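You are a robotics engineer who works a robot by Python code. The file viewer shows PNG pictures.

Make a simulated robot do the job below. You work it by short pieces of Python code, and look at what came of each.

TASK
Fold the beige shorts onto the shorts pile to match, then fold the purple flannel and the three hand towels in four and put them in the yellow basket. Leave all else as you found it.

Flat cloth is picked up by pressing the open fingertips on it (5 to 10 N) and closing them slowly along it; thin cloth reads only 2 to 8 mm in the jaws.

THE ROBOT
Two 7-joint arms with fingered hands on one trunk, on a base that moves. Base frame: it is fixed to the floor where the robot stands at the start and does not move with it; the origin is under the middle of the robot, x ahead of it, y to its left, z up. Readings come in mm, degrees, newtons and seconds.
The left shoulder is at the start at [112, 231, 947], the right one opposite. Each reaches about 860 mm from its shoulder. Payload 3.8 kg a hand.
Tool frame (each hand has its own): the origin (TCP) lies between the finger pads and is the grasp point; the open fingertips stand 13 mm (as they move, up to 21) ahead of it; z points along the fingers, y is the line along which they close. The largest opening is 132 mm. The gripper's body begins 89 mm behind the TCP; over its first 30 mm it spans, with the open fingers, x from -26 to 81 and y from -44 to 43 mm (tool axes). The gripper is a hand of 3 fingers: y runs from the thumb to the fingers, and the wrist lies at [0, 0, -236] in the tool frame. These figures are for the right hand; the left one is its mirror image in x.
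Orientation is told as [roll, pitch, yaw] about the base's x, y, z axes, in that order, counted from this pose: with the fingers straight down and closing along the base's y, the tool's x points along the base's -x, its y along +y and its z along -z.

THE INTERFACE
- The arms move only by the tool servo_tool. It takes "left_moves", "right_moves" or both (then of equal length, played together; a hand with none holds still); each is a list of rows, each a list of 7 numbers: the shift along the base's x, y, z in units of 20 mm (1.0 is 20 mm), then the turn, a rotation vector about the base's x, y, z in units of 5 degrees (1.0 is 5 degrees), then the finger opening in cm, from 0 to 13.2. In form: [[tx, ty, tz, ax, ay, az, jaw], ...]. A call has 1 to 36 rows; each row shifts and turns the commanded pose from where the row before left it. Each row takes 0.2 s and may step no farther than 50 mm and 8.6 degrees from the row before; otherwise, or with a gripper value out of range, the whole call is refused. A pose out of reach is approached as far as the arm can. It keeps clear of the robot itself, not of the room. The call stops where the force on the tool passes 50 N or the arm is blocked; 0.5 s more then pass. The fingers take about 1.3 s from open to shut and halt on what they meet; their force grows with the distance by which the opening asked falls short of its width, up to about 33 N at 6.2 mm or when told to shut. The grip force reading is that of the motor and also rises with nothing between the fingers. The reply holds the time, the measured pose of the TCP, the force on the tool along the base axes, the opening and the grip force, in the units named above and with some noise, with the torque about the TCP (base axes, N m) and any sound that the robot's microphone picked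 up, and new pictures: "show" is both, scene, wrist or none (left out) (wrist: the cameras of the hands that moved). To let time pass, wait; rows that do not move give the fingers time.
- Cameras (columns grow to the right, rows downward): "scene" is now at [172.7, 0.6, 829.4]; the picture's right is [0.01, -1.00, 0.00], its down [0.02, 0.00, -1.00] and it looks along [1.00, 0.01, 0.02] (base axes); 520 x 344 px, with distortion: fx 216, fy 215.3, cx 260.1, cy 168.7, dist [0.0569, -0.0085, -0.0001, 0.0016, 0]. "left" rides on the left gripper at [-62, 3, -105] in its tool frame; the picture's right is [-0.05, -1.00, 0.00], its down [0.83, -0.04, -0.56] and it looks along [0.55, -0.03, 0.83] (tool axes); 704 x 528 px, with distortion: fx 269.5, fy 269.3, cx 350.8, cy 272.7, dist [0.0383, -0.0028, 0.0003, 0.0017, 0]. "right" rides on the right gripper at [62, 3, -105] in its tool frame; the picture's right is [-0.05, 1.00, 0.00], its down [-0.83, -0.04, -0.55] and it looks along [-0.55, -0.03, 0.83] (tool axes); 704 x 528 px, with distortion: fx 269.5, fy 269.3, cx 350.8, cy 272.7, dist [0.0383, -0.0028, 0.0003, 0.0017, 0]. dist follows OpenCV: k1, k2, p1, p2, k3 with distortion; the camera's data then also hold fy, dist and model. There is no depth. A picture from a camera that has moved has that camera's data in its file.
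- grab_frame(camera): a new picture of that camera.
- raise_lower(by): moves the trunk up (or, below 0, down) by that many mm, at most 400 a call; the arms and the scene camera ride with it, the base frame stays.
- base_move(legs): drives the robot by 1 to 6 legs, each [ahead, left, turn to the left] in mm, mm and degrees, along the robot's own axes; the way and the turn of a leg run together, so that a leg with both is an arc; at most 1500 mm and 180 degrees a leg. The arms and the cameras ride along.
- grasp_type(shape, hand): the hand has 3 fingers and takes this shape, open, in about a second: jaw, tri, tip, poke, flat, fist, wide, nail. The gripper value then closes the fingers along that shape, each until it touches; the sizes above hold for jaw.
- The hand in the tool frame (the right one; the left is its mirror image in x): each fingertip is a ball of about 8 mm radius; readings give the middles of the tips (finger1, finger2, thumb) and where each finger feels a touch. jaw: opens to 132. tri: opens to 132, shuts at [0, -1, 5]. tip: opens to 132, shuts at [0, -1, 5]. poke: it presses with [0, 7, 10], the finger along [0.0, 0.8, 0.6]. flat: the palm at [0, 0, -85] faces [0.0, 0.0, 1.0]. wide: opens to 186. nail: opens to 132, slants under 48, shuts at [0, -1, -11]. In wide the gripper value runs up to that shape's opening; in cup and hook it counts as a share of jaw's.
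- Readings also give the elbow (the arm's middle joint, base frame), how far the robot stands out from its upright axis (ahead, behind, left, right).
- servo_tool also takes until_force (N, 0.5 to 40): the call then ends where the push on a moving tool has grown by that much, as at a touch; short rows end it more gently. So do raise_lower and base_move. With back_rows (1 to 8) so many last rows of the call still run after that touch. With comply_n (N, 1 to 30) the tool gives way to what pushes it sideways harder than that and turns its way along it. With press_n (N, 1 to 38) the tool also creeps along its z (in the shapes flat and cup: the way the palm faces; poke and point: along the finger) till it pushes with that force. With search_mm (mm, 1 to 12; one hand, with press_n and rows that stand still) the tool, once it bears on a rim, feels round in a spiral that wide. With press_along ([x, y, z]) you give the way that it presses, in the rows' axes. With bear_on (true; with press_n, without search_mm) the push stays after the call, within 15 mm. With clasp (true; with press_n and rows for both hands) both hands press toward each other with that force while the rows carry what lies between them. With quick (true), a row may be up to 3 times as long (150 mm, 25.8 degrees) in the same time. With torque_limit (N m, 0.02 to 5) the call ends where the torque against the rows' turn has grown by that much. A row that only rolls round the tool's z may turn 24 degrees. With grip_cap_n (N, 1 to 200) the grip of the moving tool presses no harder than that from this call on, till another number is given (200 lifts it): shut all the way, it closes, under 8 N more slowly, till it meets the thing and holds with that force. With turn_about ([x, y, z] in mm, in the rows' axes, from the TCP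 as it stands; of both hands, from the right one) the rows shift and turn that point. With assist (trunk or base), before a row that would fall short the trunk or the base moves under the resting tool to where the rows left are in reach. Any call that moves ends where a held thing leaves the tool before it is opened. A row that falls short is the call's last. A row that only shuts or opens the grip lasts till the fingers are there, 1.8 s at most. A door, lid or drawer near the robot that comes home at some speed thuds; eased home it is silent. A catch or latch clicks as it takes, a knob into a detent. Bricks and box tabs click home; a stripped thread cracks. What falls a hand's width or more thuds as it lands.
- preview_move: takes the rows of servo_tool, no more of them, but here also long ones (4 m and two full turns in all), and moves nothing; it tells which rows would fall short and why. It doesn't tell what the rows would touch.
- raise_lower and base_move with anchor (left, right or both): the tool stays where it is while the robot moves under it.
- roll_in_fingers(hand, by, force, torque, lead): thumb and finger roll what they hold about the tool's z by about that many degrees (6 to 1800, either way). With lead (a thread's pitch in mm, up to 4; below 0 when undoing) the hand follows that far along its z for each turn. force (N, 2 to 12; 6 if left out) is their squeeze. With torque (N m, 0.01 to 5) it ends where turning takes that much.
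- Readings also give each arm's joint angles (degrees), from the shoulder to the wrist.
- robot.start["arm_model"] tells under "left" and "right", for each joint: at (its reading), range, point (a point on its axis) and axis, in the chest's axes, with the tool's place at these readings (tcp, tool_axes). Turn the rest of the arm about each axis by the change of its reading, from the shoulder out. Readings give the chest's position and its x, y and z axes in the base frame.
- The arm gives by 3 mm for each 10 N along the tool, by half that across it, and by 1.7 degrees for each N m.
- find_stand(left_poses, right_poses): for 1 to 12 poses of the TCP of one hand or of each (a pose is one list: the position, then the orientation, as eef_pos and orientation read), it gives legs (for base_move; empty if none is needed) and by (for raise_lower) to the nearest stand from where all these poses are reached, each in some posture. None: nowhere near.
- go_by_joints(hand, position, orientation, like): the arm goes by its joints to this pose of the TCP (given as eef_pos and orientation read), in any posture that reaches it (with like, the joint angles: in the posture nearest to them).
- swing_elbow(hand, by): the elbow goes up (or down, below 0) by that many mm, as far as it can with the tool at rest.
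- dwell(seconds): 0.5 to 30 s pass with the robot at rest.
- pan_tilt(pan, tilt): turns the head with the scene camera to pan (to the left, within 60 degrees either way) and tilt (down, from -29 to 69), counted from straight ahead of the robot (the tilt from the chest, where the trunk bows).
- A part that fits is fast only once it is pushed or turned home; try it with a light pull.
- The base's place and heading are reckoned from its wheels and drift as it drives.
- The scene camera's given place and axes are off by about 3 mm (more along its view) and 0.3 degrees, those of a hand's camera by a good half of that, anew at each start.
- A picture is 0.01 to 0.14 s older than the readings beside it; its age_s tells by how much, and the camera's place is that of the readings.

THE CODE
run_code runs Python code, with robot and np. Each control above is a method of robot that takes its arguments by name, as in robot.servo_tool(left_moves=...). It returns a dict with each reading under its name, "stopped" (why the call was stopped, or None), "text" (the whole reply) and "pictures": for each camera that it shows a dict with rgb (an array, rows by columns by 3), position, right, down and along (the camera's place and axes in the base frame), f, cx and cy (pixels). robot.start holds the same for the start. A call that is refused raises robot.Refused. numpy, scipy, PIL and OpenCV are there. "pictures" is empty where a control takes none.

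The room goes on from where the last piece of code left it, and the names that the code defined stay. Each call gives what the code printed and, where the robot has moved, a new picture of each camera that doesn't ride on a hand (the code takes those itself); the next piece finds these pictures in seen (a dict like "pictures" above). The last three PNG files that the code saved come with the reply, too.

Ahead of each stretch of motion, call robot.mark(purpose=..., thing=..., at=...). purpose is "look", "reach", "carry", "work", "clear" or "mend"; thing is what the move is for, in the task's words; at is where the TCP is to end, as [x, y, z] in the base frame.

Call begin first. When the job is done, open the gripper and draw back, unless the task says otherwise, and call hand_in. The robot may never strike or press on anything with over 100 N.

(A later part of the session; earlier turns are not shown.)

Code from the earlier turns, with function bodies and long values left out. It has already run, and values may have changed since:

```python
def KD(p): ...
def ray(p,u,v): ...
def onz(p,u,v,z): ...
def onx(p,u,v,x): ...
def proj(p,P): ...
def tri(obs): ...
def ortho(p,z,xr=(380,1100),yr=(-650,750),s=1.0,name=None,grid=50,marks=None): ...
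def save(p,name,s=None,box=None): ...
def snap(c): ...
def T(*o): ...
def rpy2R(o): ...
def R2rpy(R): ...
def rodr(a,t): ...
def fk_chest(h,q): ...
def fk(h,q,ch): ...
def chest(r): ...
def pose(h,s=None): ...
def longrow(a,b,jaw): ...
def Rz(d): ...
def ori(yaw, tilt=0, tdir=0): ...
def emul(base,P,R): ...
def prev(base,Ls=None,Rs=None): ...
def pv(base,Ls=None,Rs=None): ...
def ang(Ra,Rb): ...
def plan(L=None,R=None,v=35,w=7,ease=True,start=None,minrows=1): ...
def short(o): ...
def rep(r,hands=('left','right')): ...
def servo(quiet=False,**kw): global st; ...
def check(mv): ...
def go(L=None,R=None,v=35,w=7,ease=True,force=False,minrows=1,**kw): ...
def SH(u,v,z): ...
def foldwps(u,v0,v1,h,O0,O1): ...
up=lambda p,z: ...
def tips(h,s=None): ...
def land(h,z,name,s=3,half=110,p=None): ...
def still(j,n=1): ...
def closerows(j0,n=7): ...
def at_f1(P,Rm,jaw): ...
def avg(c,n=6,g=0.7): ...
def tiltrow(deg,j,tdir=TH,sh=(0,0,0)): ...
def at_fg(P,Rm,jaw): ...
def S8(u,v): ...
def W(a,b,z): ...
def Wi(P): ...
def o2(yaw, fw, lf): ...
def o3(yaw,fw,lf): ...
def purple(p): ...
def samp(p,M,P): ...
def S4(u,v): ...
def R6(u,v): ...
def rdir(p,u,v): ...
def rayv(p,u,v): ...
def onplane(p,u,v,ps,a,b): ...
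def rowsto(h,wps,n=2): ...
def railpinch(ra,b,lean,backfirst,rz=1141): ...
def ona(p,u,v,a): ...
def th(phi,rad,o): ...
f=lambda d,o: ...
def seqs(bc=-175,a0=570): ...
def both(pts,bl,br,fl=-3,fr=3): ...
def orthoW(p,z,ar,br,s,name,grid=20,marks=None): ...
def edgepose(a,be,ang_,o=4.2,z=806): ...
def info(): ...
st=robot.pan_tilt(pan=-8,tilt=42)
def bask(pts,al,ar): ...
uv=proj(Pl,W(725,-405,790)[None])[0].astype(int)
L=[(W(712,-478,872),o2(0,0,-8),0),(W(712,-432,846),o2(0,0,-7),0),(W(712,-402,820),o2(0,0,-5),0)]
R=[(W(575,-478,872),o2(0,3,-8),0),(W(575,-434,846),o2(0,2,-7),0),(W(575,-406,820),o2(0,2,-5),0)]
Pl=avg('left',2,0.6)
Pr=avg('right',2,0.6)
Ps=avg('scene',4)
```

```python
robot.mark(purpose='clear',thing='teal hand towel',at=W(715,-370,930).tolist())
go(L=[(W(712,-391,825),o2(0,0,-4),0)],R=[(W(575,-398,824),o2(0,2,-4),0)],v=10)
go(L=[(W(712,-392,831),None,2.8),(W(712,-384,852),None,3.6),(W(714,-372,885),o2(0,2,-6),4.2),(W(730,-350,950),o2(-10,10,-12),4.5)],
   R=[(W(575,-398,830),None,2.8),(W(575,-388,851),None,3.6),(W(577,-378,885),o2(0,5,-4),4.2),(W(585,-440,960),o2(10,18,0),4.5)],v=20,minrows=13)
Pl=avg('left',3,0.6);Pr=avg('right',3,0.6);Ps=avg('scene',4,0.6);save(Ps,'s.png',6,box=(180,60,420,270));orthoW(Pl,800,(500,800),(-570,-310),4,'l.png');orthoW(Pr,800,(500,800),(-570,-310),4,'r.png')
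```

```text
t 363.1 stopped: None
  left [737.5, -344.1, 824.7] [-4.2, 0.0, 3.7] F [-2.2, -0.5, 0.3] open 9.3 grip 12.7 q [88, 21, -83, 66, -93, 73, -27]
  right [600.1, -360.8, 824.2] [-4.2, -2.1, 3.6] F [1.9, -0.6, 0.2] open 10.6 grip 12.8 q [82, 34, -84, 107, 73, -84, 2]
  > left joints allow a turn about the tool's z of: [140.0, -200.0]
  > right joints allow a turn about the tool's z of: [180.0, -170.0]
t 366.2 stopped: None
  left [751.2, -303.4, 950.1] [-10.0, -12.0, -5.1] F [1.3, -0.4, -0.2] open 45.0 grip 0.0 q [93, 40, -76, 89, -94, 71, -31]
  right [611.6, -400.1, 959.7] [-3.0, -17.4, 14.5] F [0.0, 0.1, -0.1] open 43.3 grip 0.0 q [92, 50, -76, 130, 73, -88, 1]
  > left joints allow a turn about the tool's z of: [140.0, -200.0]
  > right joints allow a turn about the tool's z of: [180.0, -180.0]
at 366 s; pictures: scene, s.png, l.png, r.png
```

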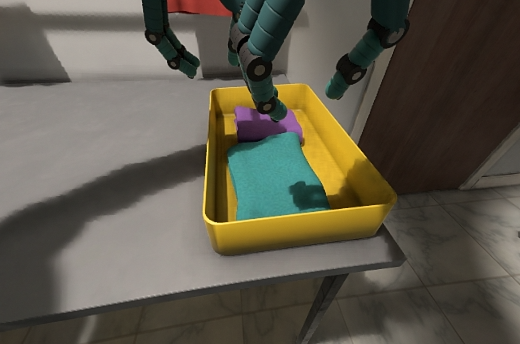

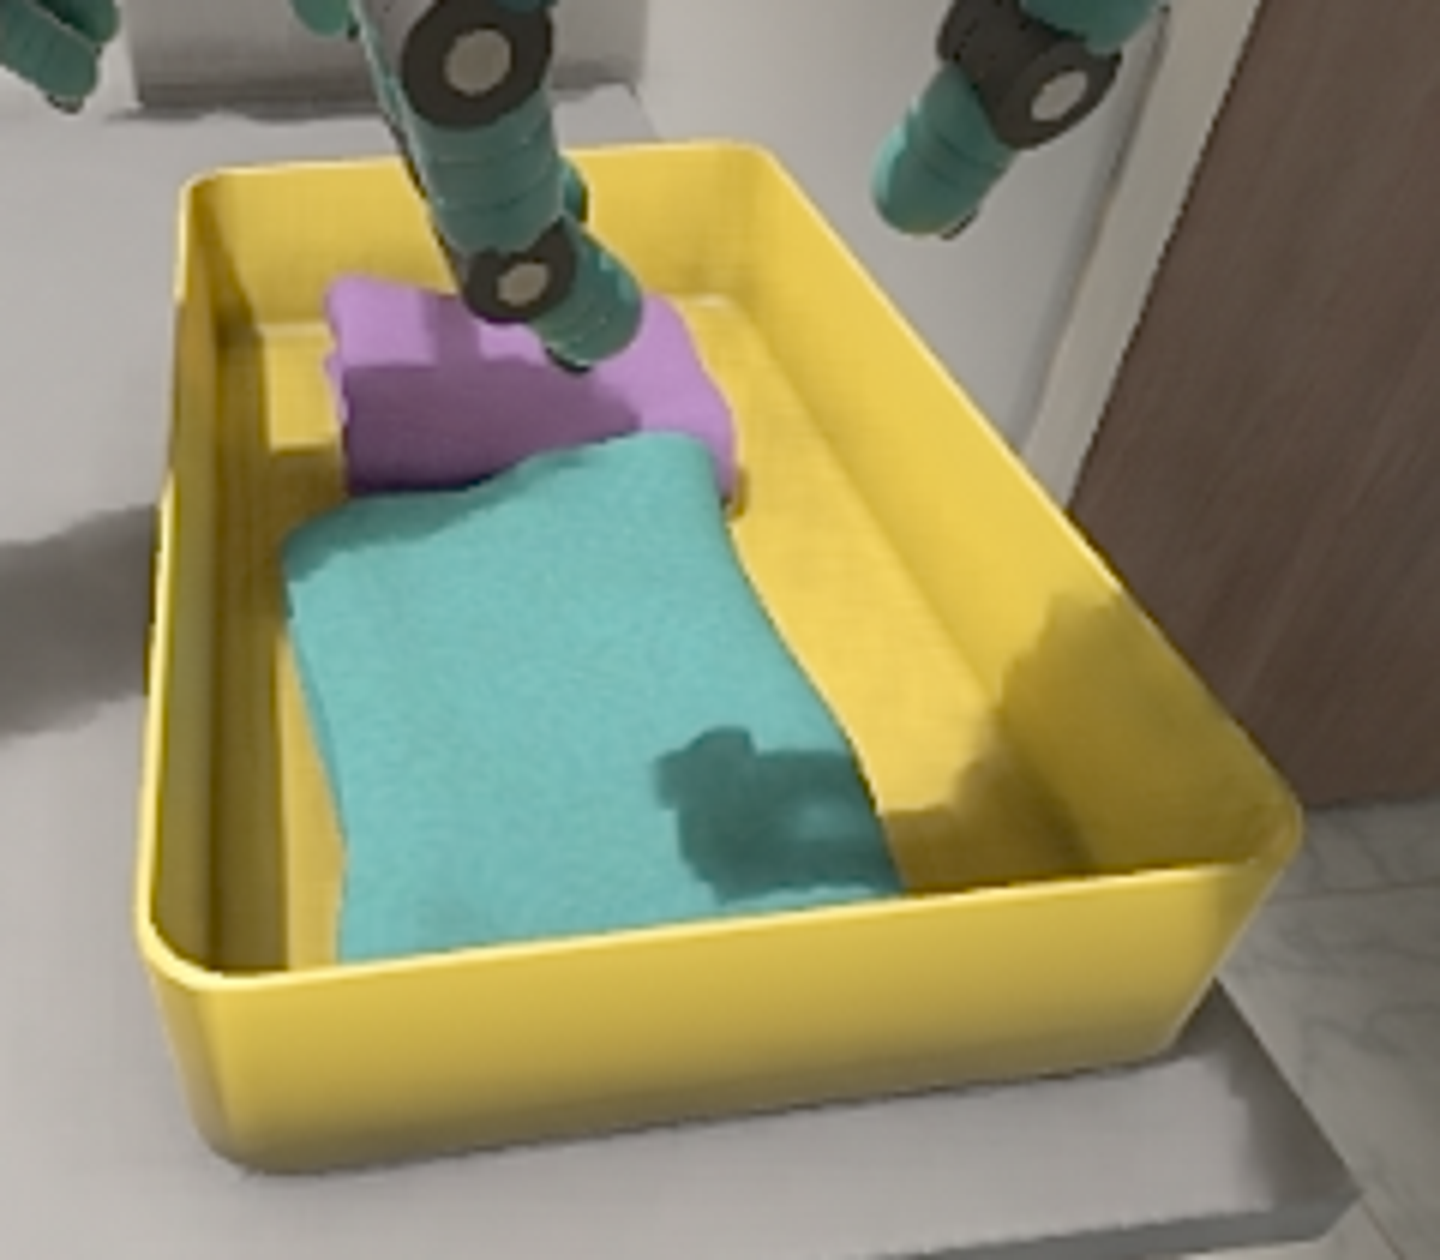

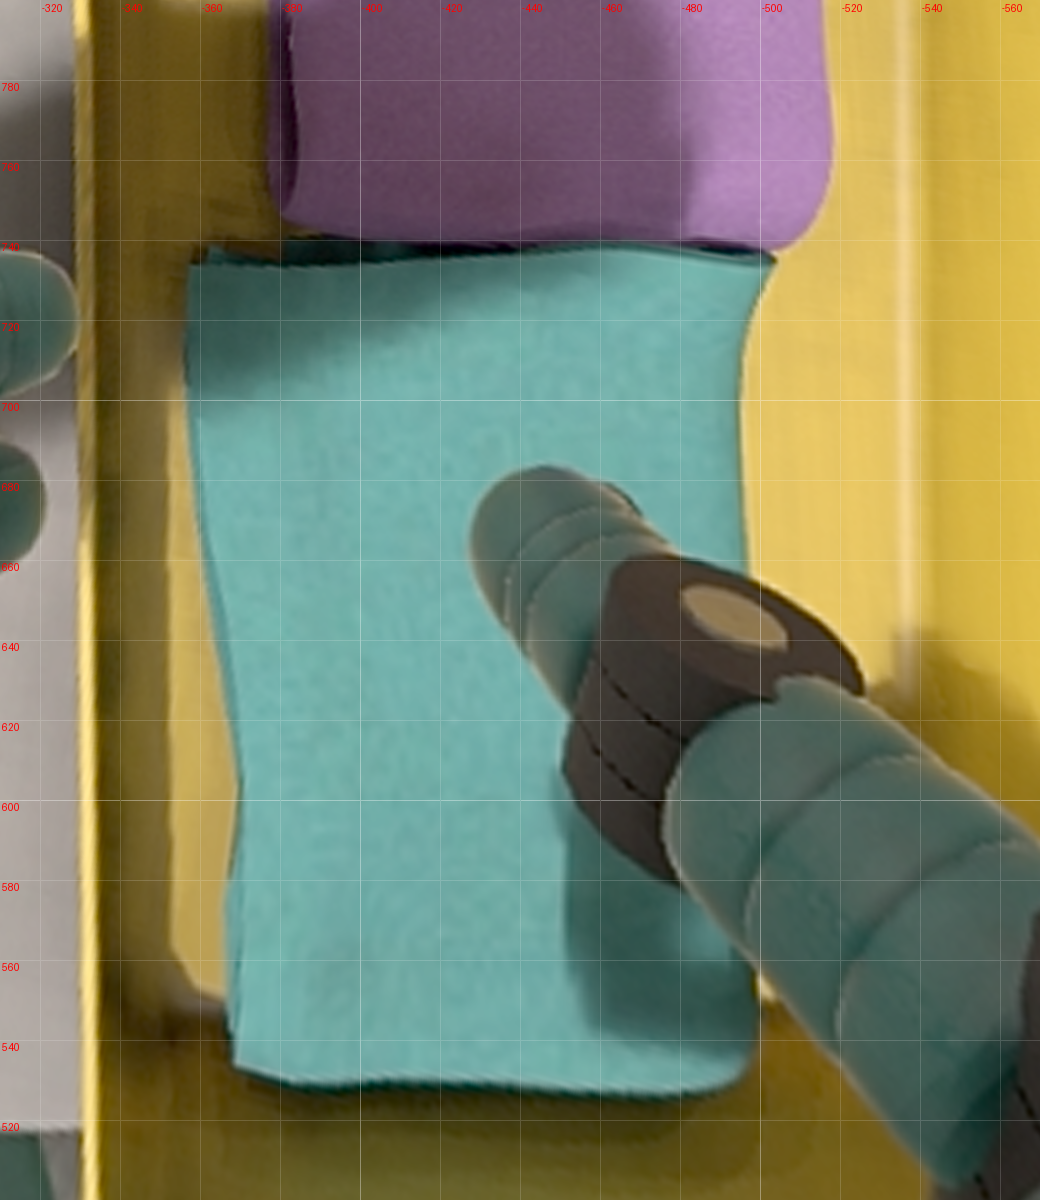

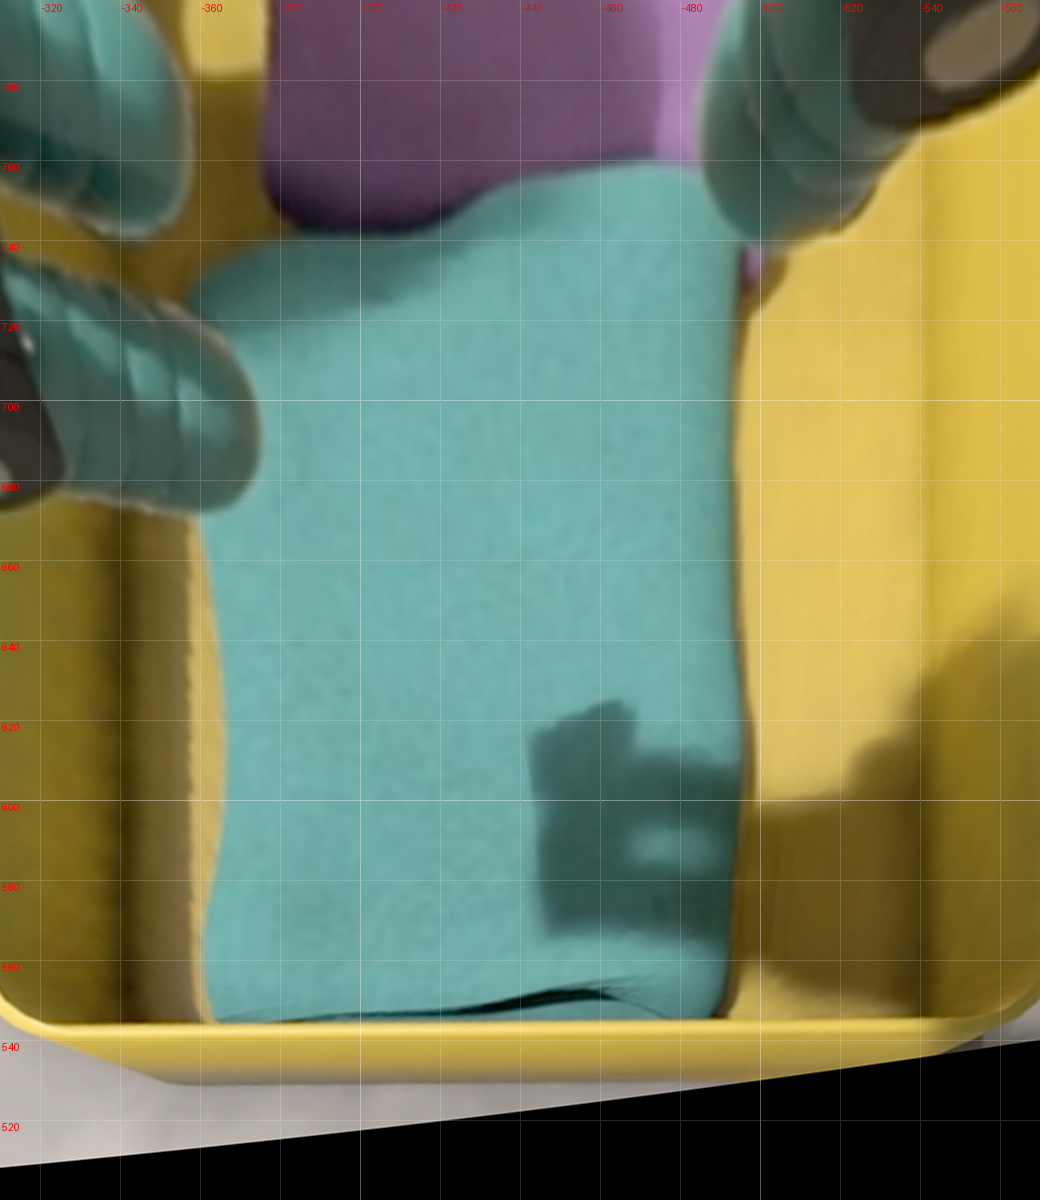

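```python
Pl=avg('left',4,0.55);Ps=avg('scene',4,0.55);save(Pl,'l.png',2);save(Ps,'s.png',3)
print('leg',[Wi(onz(Ps,u/3,v/3,z)) for u,v,z in [(980,835,700),(1045,822,700),(905,1030,400),(905,1030,200),(905,1030,0)]])
print([k for k in robot.start.keys()][:60]);print(robot.start['stands out'],st['stands out'])
```

```text
leg [array([ 518.6, -491.1,  700. ]), array([ 520.7, -525.6,  700. ]), array([ 496.6, -483.9,  400. ]), array([ 526.9, -517.8,  200. ]), array([ 557.1, -551.7,    0. ])]
['stopped', 'text', 't', 'left_eef_pos', 'left_orientation', 'left_wrist_force', 'left_torque', 'left_opening', 'left_grip_force', 'left_shape', 'left_fingertips', 'left_joint angles', 'left_elbow', 'right_eef_pos', 'right_orientation', 'right_wrist_force', 'right_torque', 'right_opening', 'right_grip_force', 'right_shape', 'right_fingertips', 'right_joint angles', 'right_elbow', 'trunk travel left (down, up)', 'robot x, y, heading', 'stands out', 'chest position', 'chest axes', 'head pan, tilt', 'pictures', 'arm_model']
[567.0, 301.0, 482.0, 468.0] [588.0, 280.0, 389.0, 437.0]
at 366 s; pictures: l.png, s.png
```

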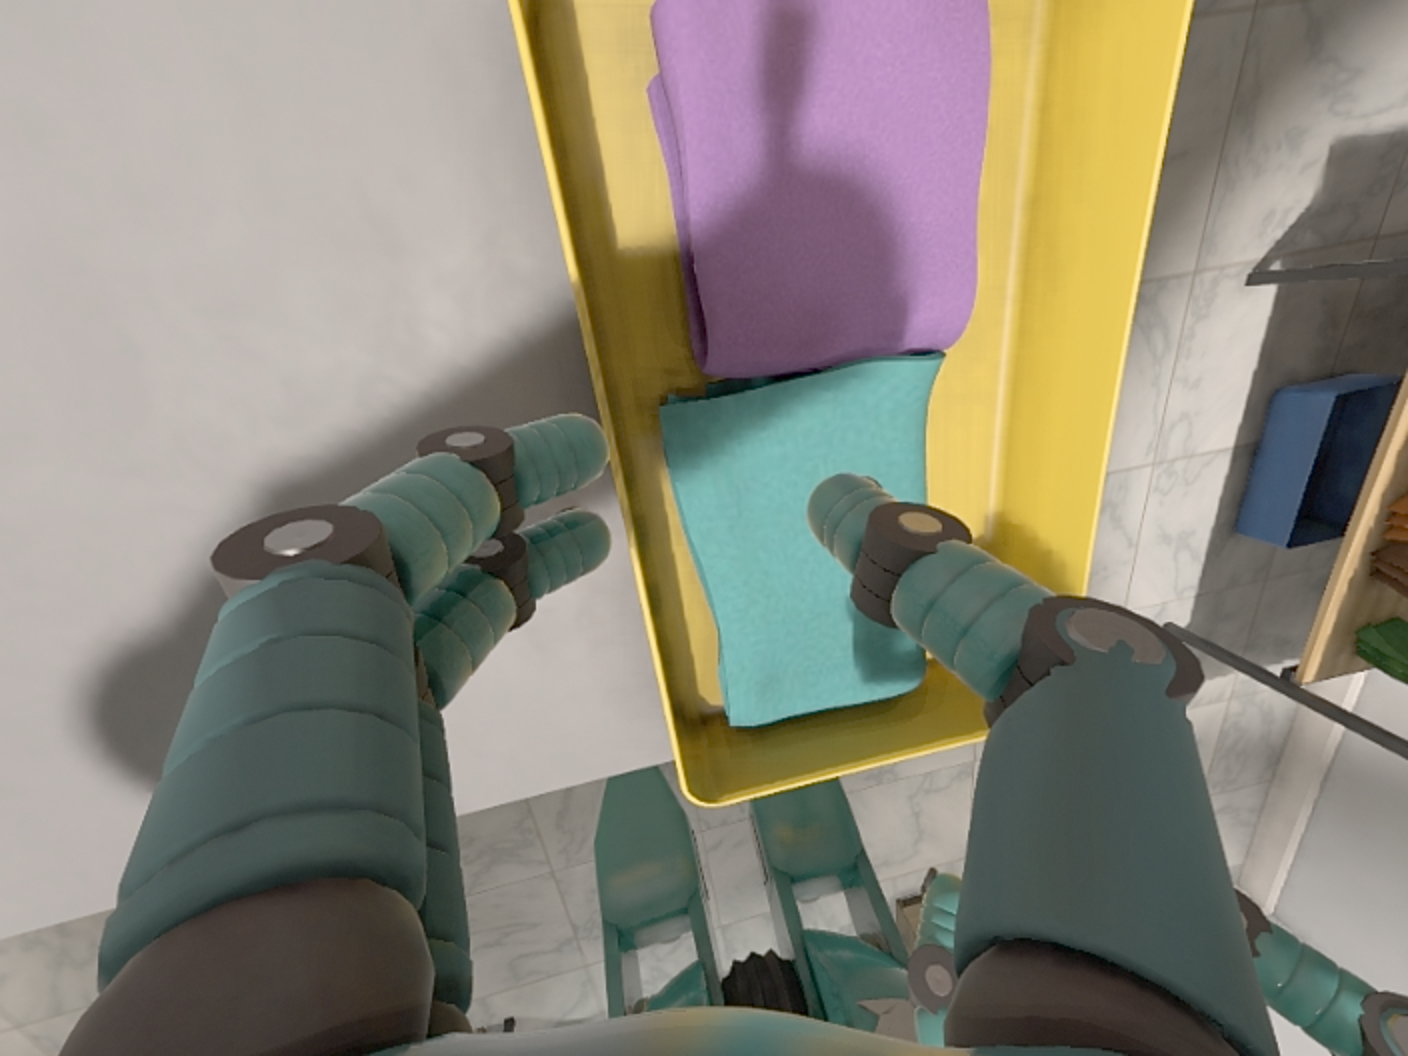

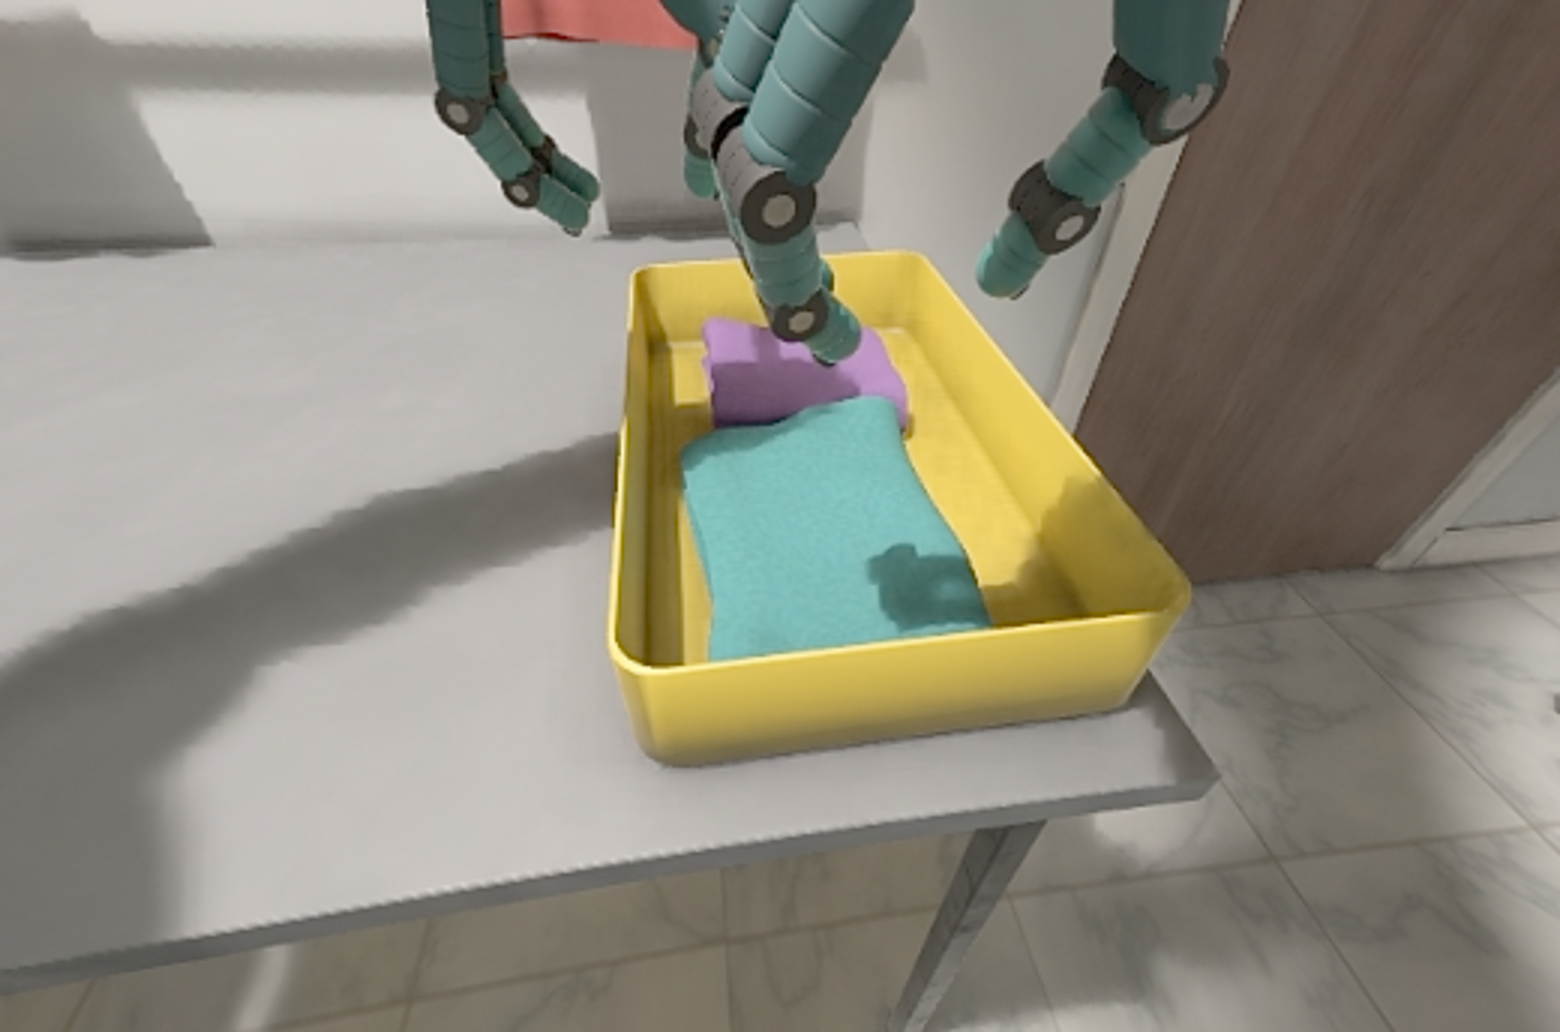

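```python
for bb in (-250,-280):
  B=W(367,bb,0)
  for lean in (30,34,38):
    RL=o2(-90,lean,-8);RR=o2(90,lean,0);PL=W(1075,-262,1140);PR=W(1075,-440,1140)
    Ls,Rs=seqs(-170,700)
    print(bb,lean,pv((B[0],B[1],3.8),[(W(900,-230,1080),o2(-50,26,-10)),(PL-60*RL[:,2],RL),(PL,RL),(PL+[0,0,20],RL),(W(985,-262,1190),o2(-90,38,-3))]+Ls[:5],[(W(900,-420,1080),o2(50,30,0)),(PR-60*RR[:,2],RR),(PR,RR),(PR+[0,0,20],RR),(W(985,-448,1190),o2(90,38,3))]+Rs[:5])[:400])
```

```text
-250 30 left hand would fall short: row 7 (row 7: joint 5 at its end (1 is at the shoulder); short by 29.0 mm and 1.0 degrees; another posture of the arm reaches the last pose; with assist the robot looks for a place from which the rows are in reach) | right hand would fall short: row 8, 9 (row 8: the arm would meet the robot's body; short by 84.0 mm and 37.0 degrees; another posture of the arm reaches th
-250 34 left hand would fall short: row 7 (row 7: joint 5 at its end (1 is at the shoulder); short by 29.0 mm and 1.0 degrees; another posture of the arm reaches the last pose; with assist the robot looks for a place from which the rows are in reach) | right hand would fall short: row 8, 9 (row 8: the arm would meet the robot's body; short by 84.0 mm and 37.0 degrees; another posture of the arm reaches th
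-250 38 left hand would fall short: row 7 (row 7: joint 5 at its end (1 is at the shoulder); short by 29.0 mm and 1.0 degrees; another posture of the arm reaches the last pose; with assist the robot looks for a place from which the rows are in reach) | right hand would fall short: row 8, 9 (row 8: the arm would meet the robot's body; short by 83.0 mm and 37.0 degrees; another posture of the arm reaches th
-280 30 left hand would fall short: row 7 (row 7: joint 5 at its end (1 is at the shoulder); short by 34.0 mm and 1.0 degrees; another posture of the arm reaches the last pose; with assist the robot looks for a place from which the rows are in reach) | right hand would fall short: row 8, 9 (row 8: the arm would meet the robot's body; short by 87.0 mm and 39.0 degrees; another posture of the arm reaches th
-280 34 left hand would fall short: row 7 (row 7: joint 5 at its end (1 is at the shoulder); short by 34.0 mm and 1.0 degrees; another posture of the arm reaches the last pose; with assist the robot looks for a place from which the rows are in reach) | right hand would fall short: row 8, 9 (row 8: the arm would meet the robot's body; short by 87.0 mm and 39.0 degrees; another posture of the arm reaches th
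-280 38 left hand would fall short: row 7 (row 7: joint 5 at its end (1 is at the shoulder); short by 34.0 mm and 1.0 degrees; another posture of the arm reaches the last pose; with assist the robot looks for a place from which the rows are in reach) | right hand would fall short: row 8, 9 (row 8: the arm would meet the robot's body; short by 88.0 mm and 40.0 degrees; another posture of the arm reaches th
at 366 s; pictures: scene
```

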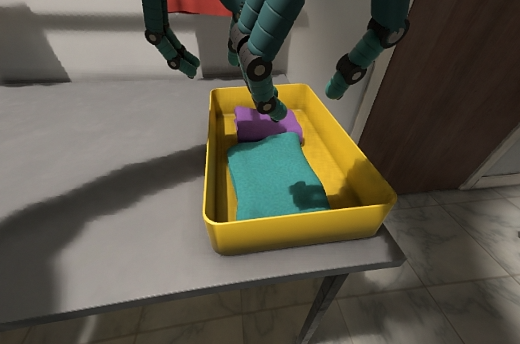

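```python
for bb in (-200,-230):
  B=W(367,bb,0)
  for a0 in (725,750):
    lean=34;RL=o2(-90,lean,-10);RR=o2(90,lean,0);PL=W(1075,-262,1140);PR=W(1075,-440,1140)
    Ls,Rs=seqs(-175,a0)
    print(bb,a0,pv((B[0],B[1],3.8),[(W(900,-230,1080),o2(-50,26,-10)),(PL-60*RL[:,2],RL),(PL,RL),(PL+[0,0,20],RL),(W(985,-262,1190),o2(-90,38,-3))]+Ls[:5],[(W(900,-420,1080),o2(50,30,0)),(PR-60*RR[:,2],RR),(PR,RR),(PR+[0,0,20],RR),(W(985,-448,1190),o2(90,38,3))]+Rs[:5])[:400])
```

```text
-200 725 every row is in reach
-200 750 every row is in reach
-230 725 every row is in reach
-230 750 every row is in reach
at 366 s; pictures: scene
```

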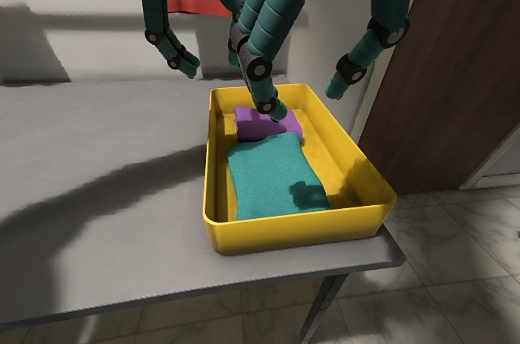

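```python
robot.mark(purpose='reach',thing='red hand towel',at=W(1043,-262,1187).tolist())
st=robot.base_move(legs=[[157,138,0]]);rep(st,['left','right']);print(st['robot x, y, heading'])
RL=o2(-90,34,-8);RR=o2(90,34,0);PL=W(1073,-262,1140);PR=W(1073,-440,1140)
go(L=[(W(930,-230,1080),o2(-50,26,-10),4.8),(W(985,-255,1185),RL,5),(PL-58*RL[:,2],RL,5)],R=[(W(880,-400,1080),o2(50,30,0),4.8),(W(985,-436,1185),RR,5),(PR-58*RR[:,2],RR,5)])
st=robot.pan_tilt(pan=-10,tilt=14)
Ps=avg('scene',8,0.8);Pr=avg('right',4,0.7);Pl=avg('left',4,0.7)
save(Ps,'s.png',5,box=(130,40,430,230));save(Pr,'r.png',2);save(Pl,'l.png',2)
```

```text
t 368.4 stopped: None
  left [897.6, -153.4, 949.1] [-10.0, -11.9, -4.9] F [0.1, -0.3, -0.8] open 45.0 grip 0.1 q [93, 40, -76, 89, -94, 71, -31]
  right [757.4, -251.5, 961.0] [-3.0, -17.3, 14.6] F [1.0, -0.4, 0.5] open 43.3 grip 0.0 q [92, 50, -76, 130, 73, -88, 1]
[377.5, -198.3, 3.9]
t 372.1 stopped: None
  left [1054.1, -185.8, 1188.9] [34.0, -7.4, -88.8] F [0.1, -0.1, 0.3] open 50.0 grip 0.1 q [117, 24, -74, 46, -96, 75, -131]
  right [1065.2, -371.8, 1187.5] [-34.1, -0.1, 93.9] F [-0.5, -0.9, 1.1] open 49.6 grip 0.0 q [108, 55, -71, 69, 81, -79, -141]
  > left joints allow a turn about the tool's z of: [40.0, -300.0]
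  > right joints allow a turn about the tool's z of: [310.0, -30.0]
at 373 s; pictures: scene, s.png, r.png, l.png
```

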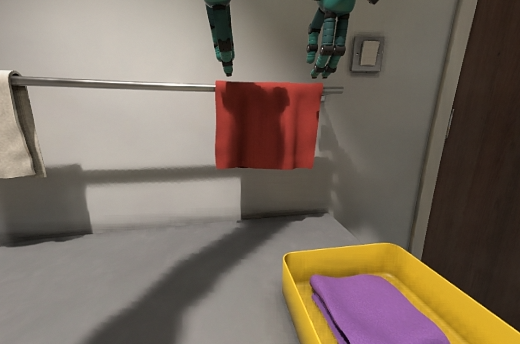

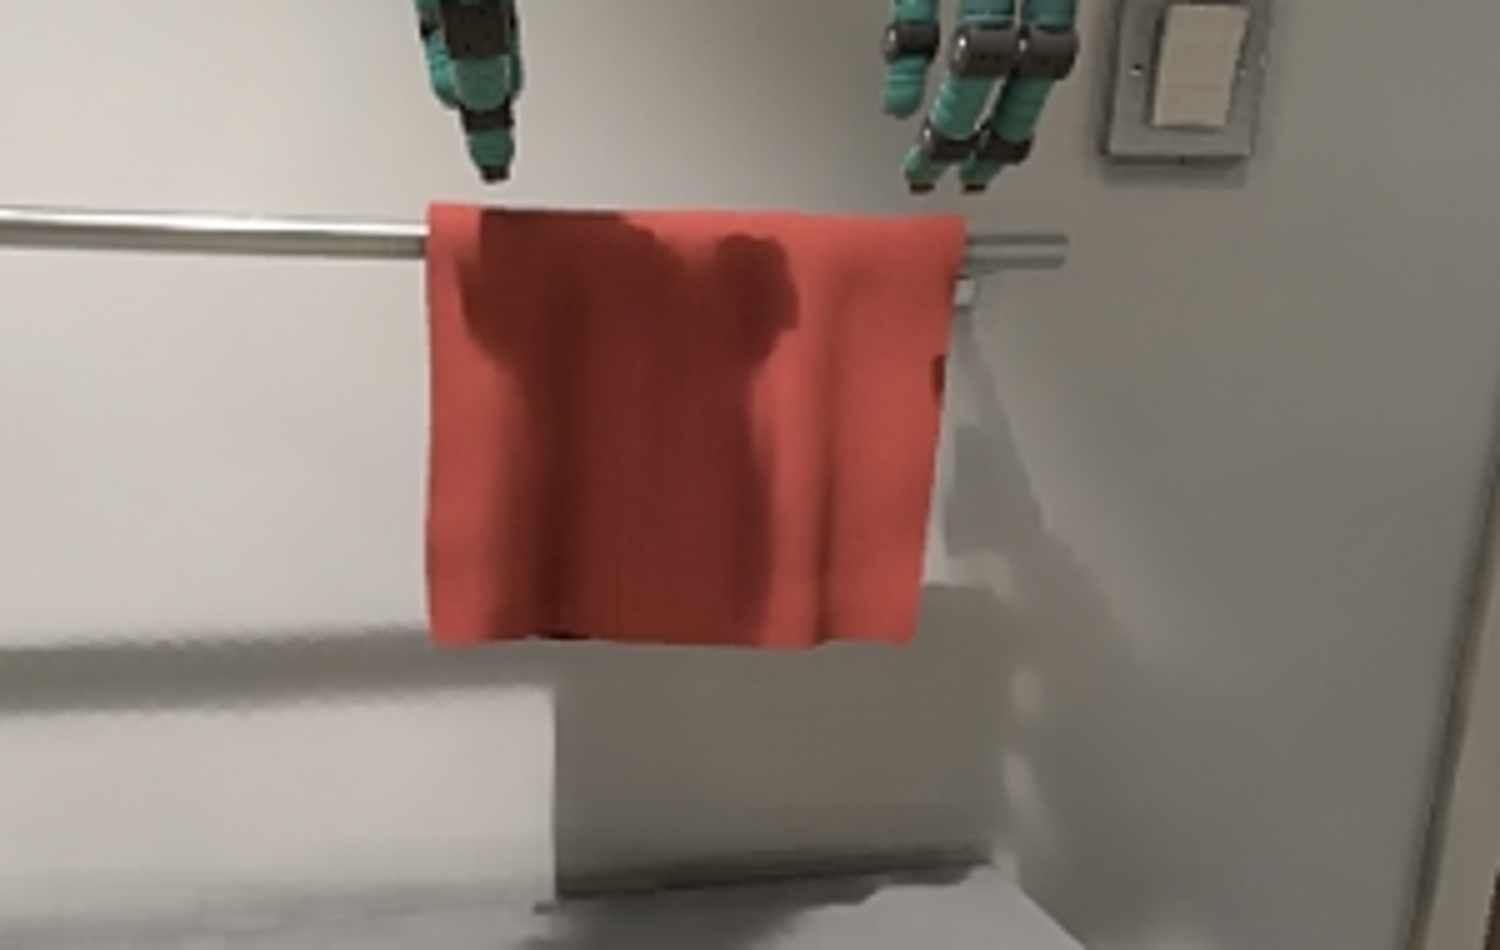

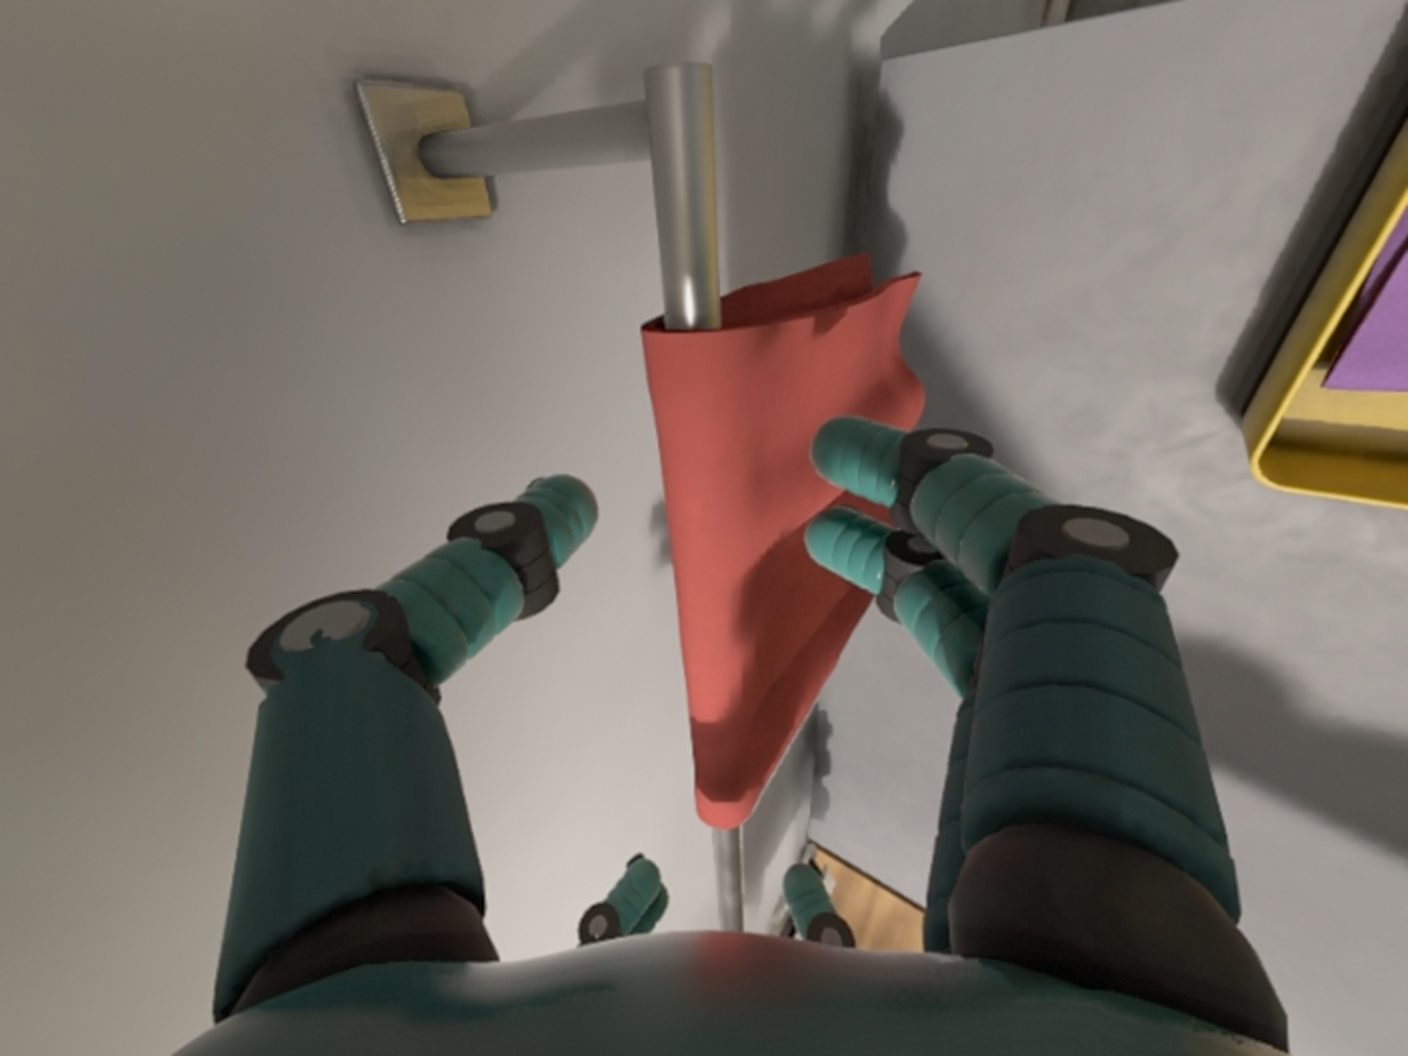

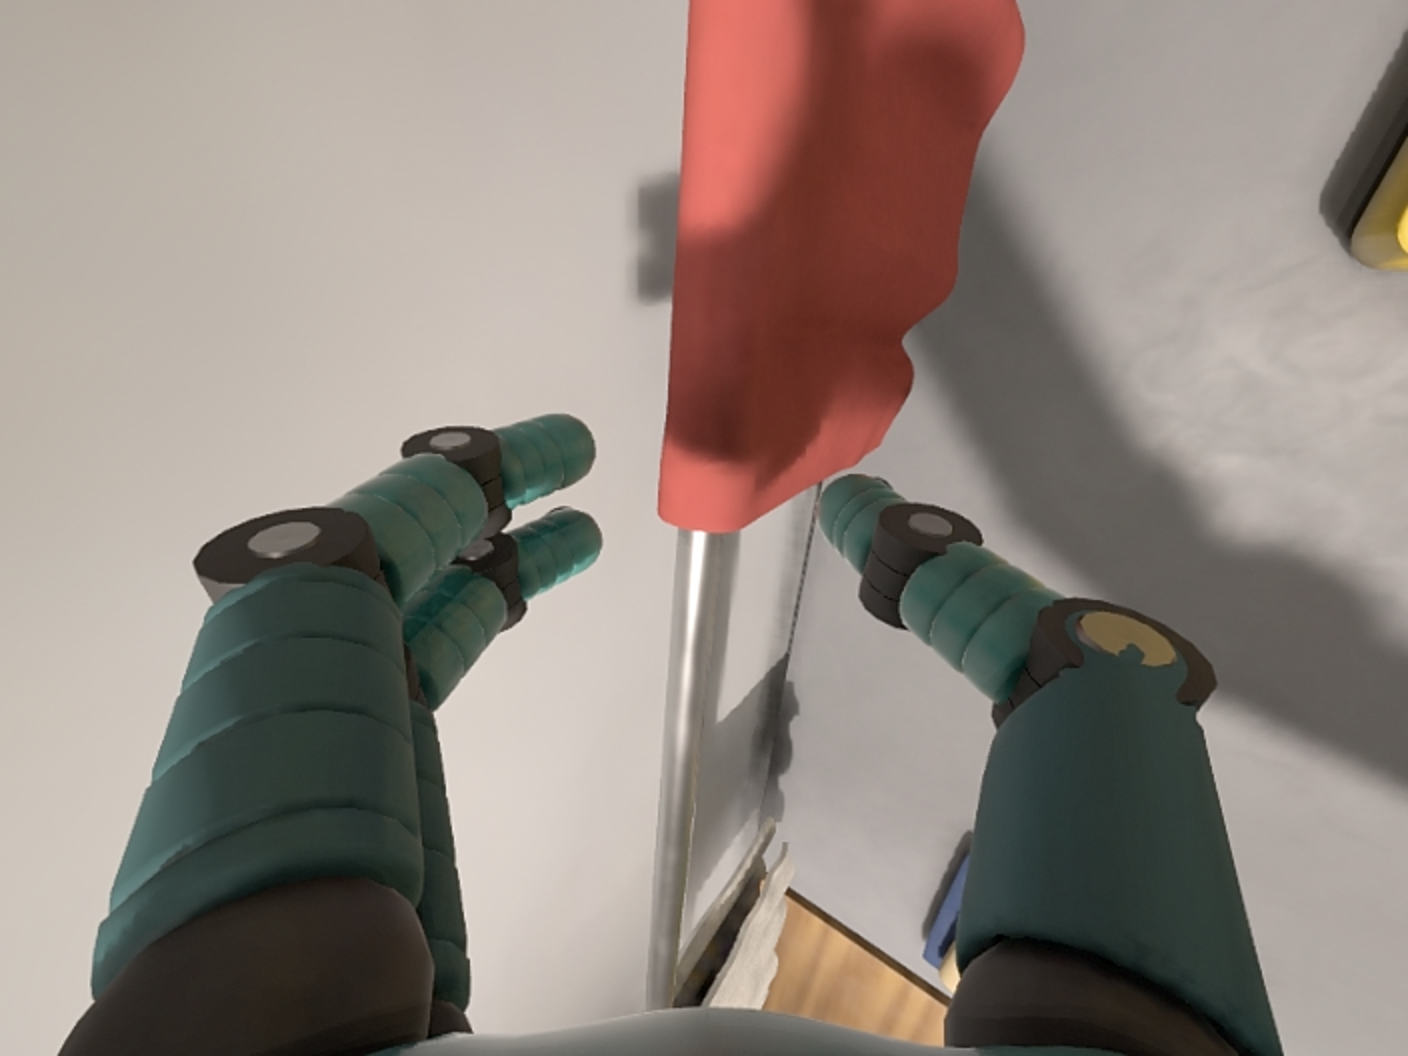

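```python
rep(st)
Ps=avg('scene');Pl=avg('left');Pr=avg('right')
save(Ps,'s.png',5,(130,40,390,200));save(Pl,'l.png',2);save(Pr,'r.png',2)
for h in ('left','right'): print(h,Wi(pose(h)[0]),[Wi(t).tolist() for t in tips(h)])
print(Wi(PL),Wi(PR))
```

```text
t 373.4 stopped: None
  left [1054.5, -186.4, 1188.4] [34.1, -7.6, -88.7] F [-0.4, 0.0, -0.7] open 50.0 grip 0.0 q [117, 24, -74, 46, -96, 75, -131]
  right [1065.9, -370.5, 1187.3] [-34.1, -0.1, 93.8] F [-0.4, 1.0, 0.6] open 49.6 grip 0.0 q [108, 55, -71, 69, 81, -79, -141]
left [1040.3 -254.1 1188.4] [[1069.7, -265.1, 1204.2], [1070.1, -241.8, 1200.4], [1014.3, -255.9, 1166.5]]
right [1039.8 -438.5 1187.3] [[1015.4, -450.4, 1165.2], [1015.1, -426.5, 1164.6], [1070.9, -438.9, 1203.8]]
[1073. -262. 1140.] [1073. -440. 1140.]
at 373 s; pictures: s.png, l.png, r.png
```

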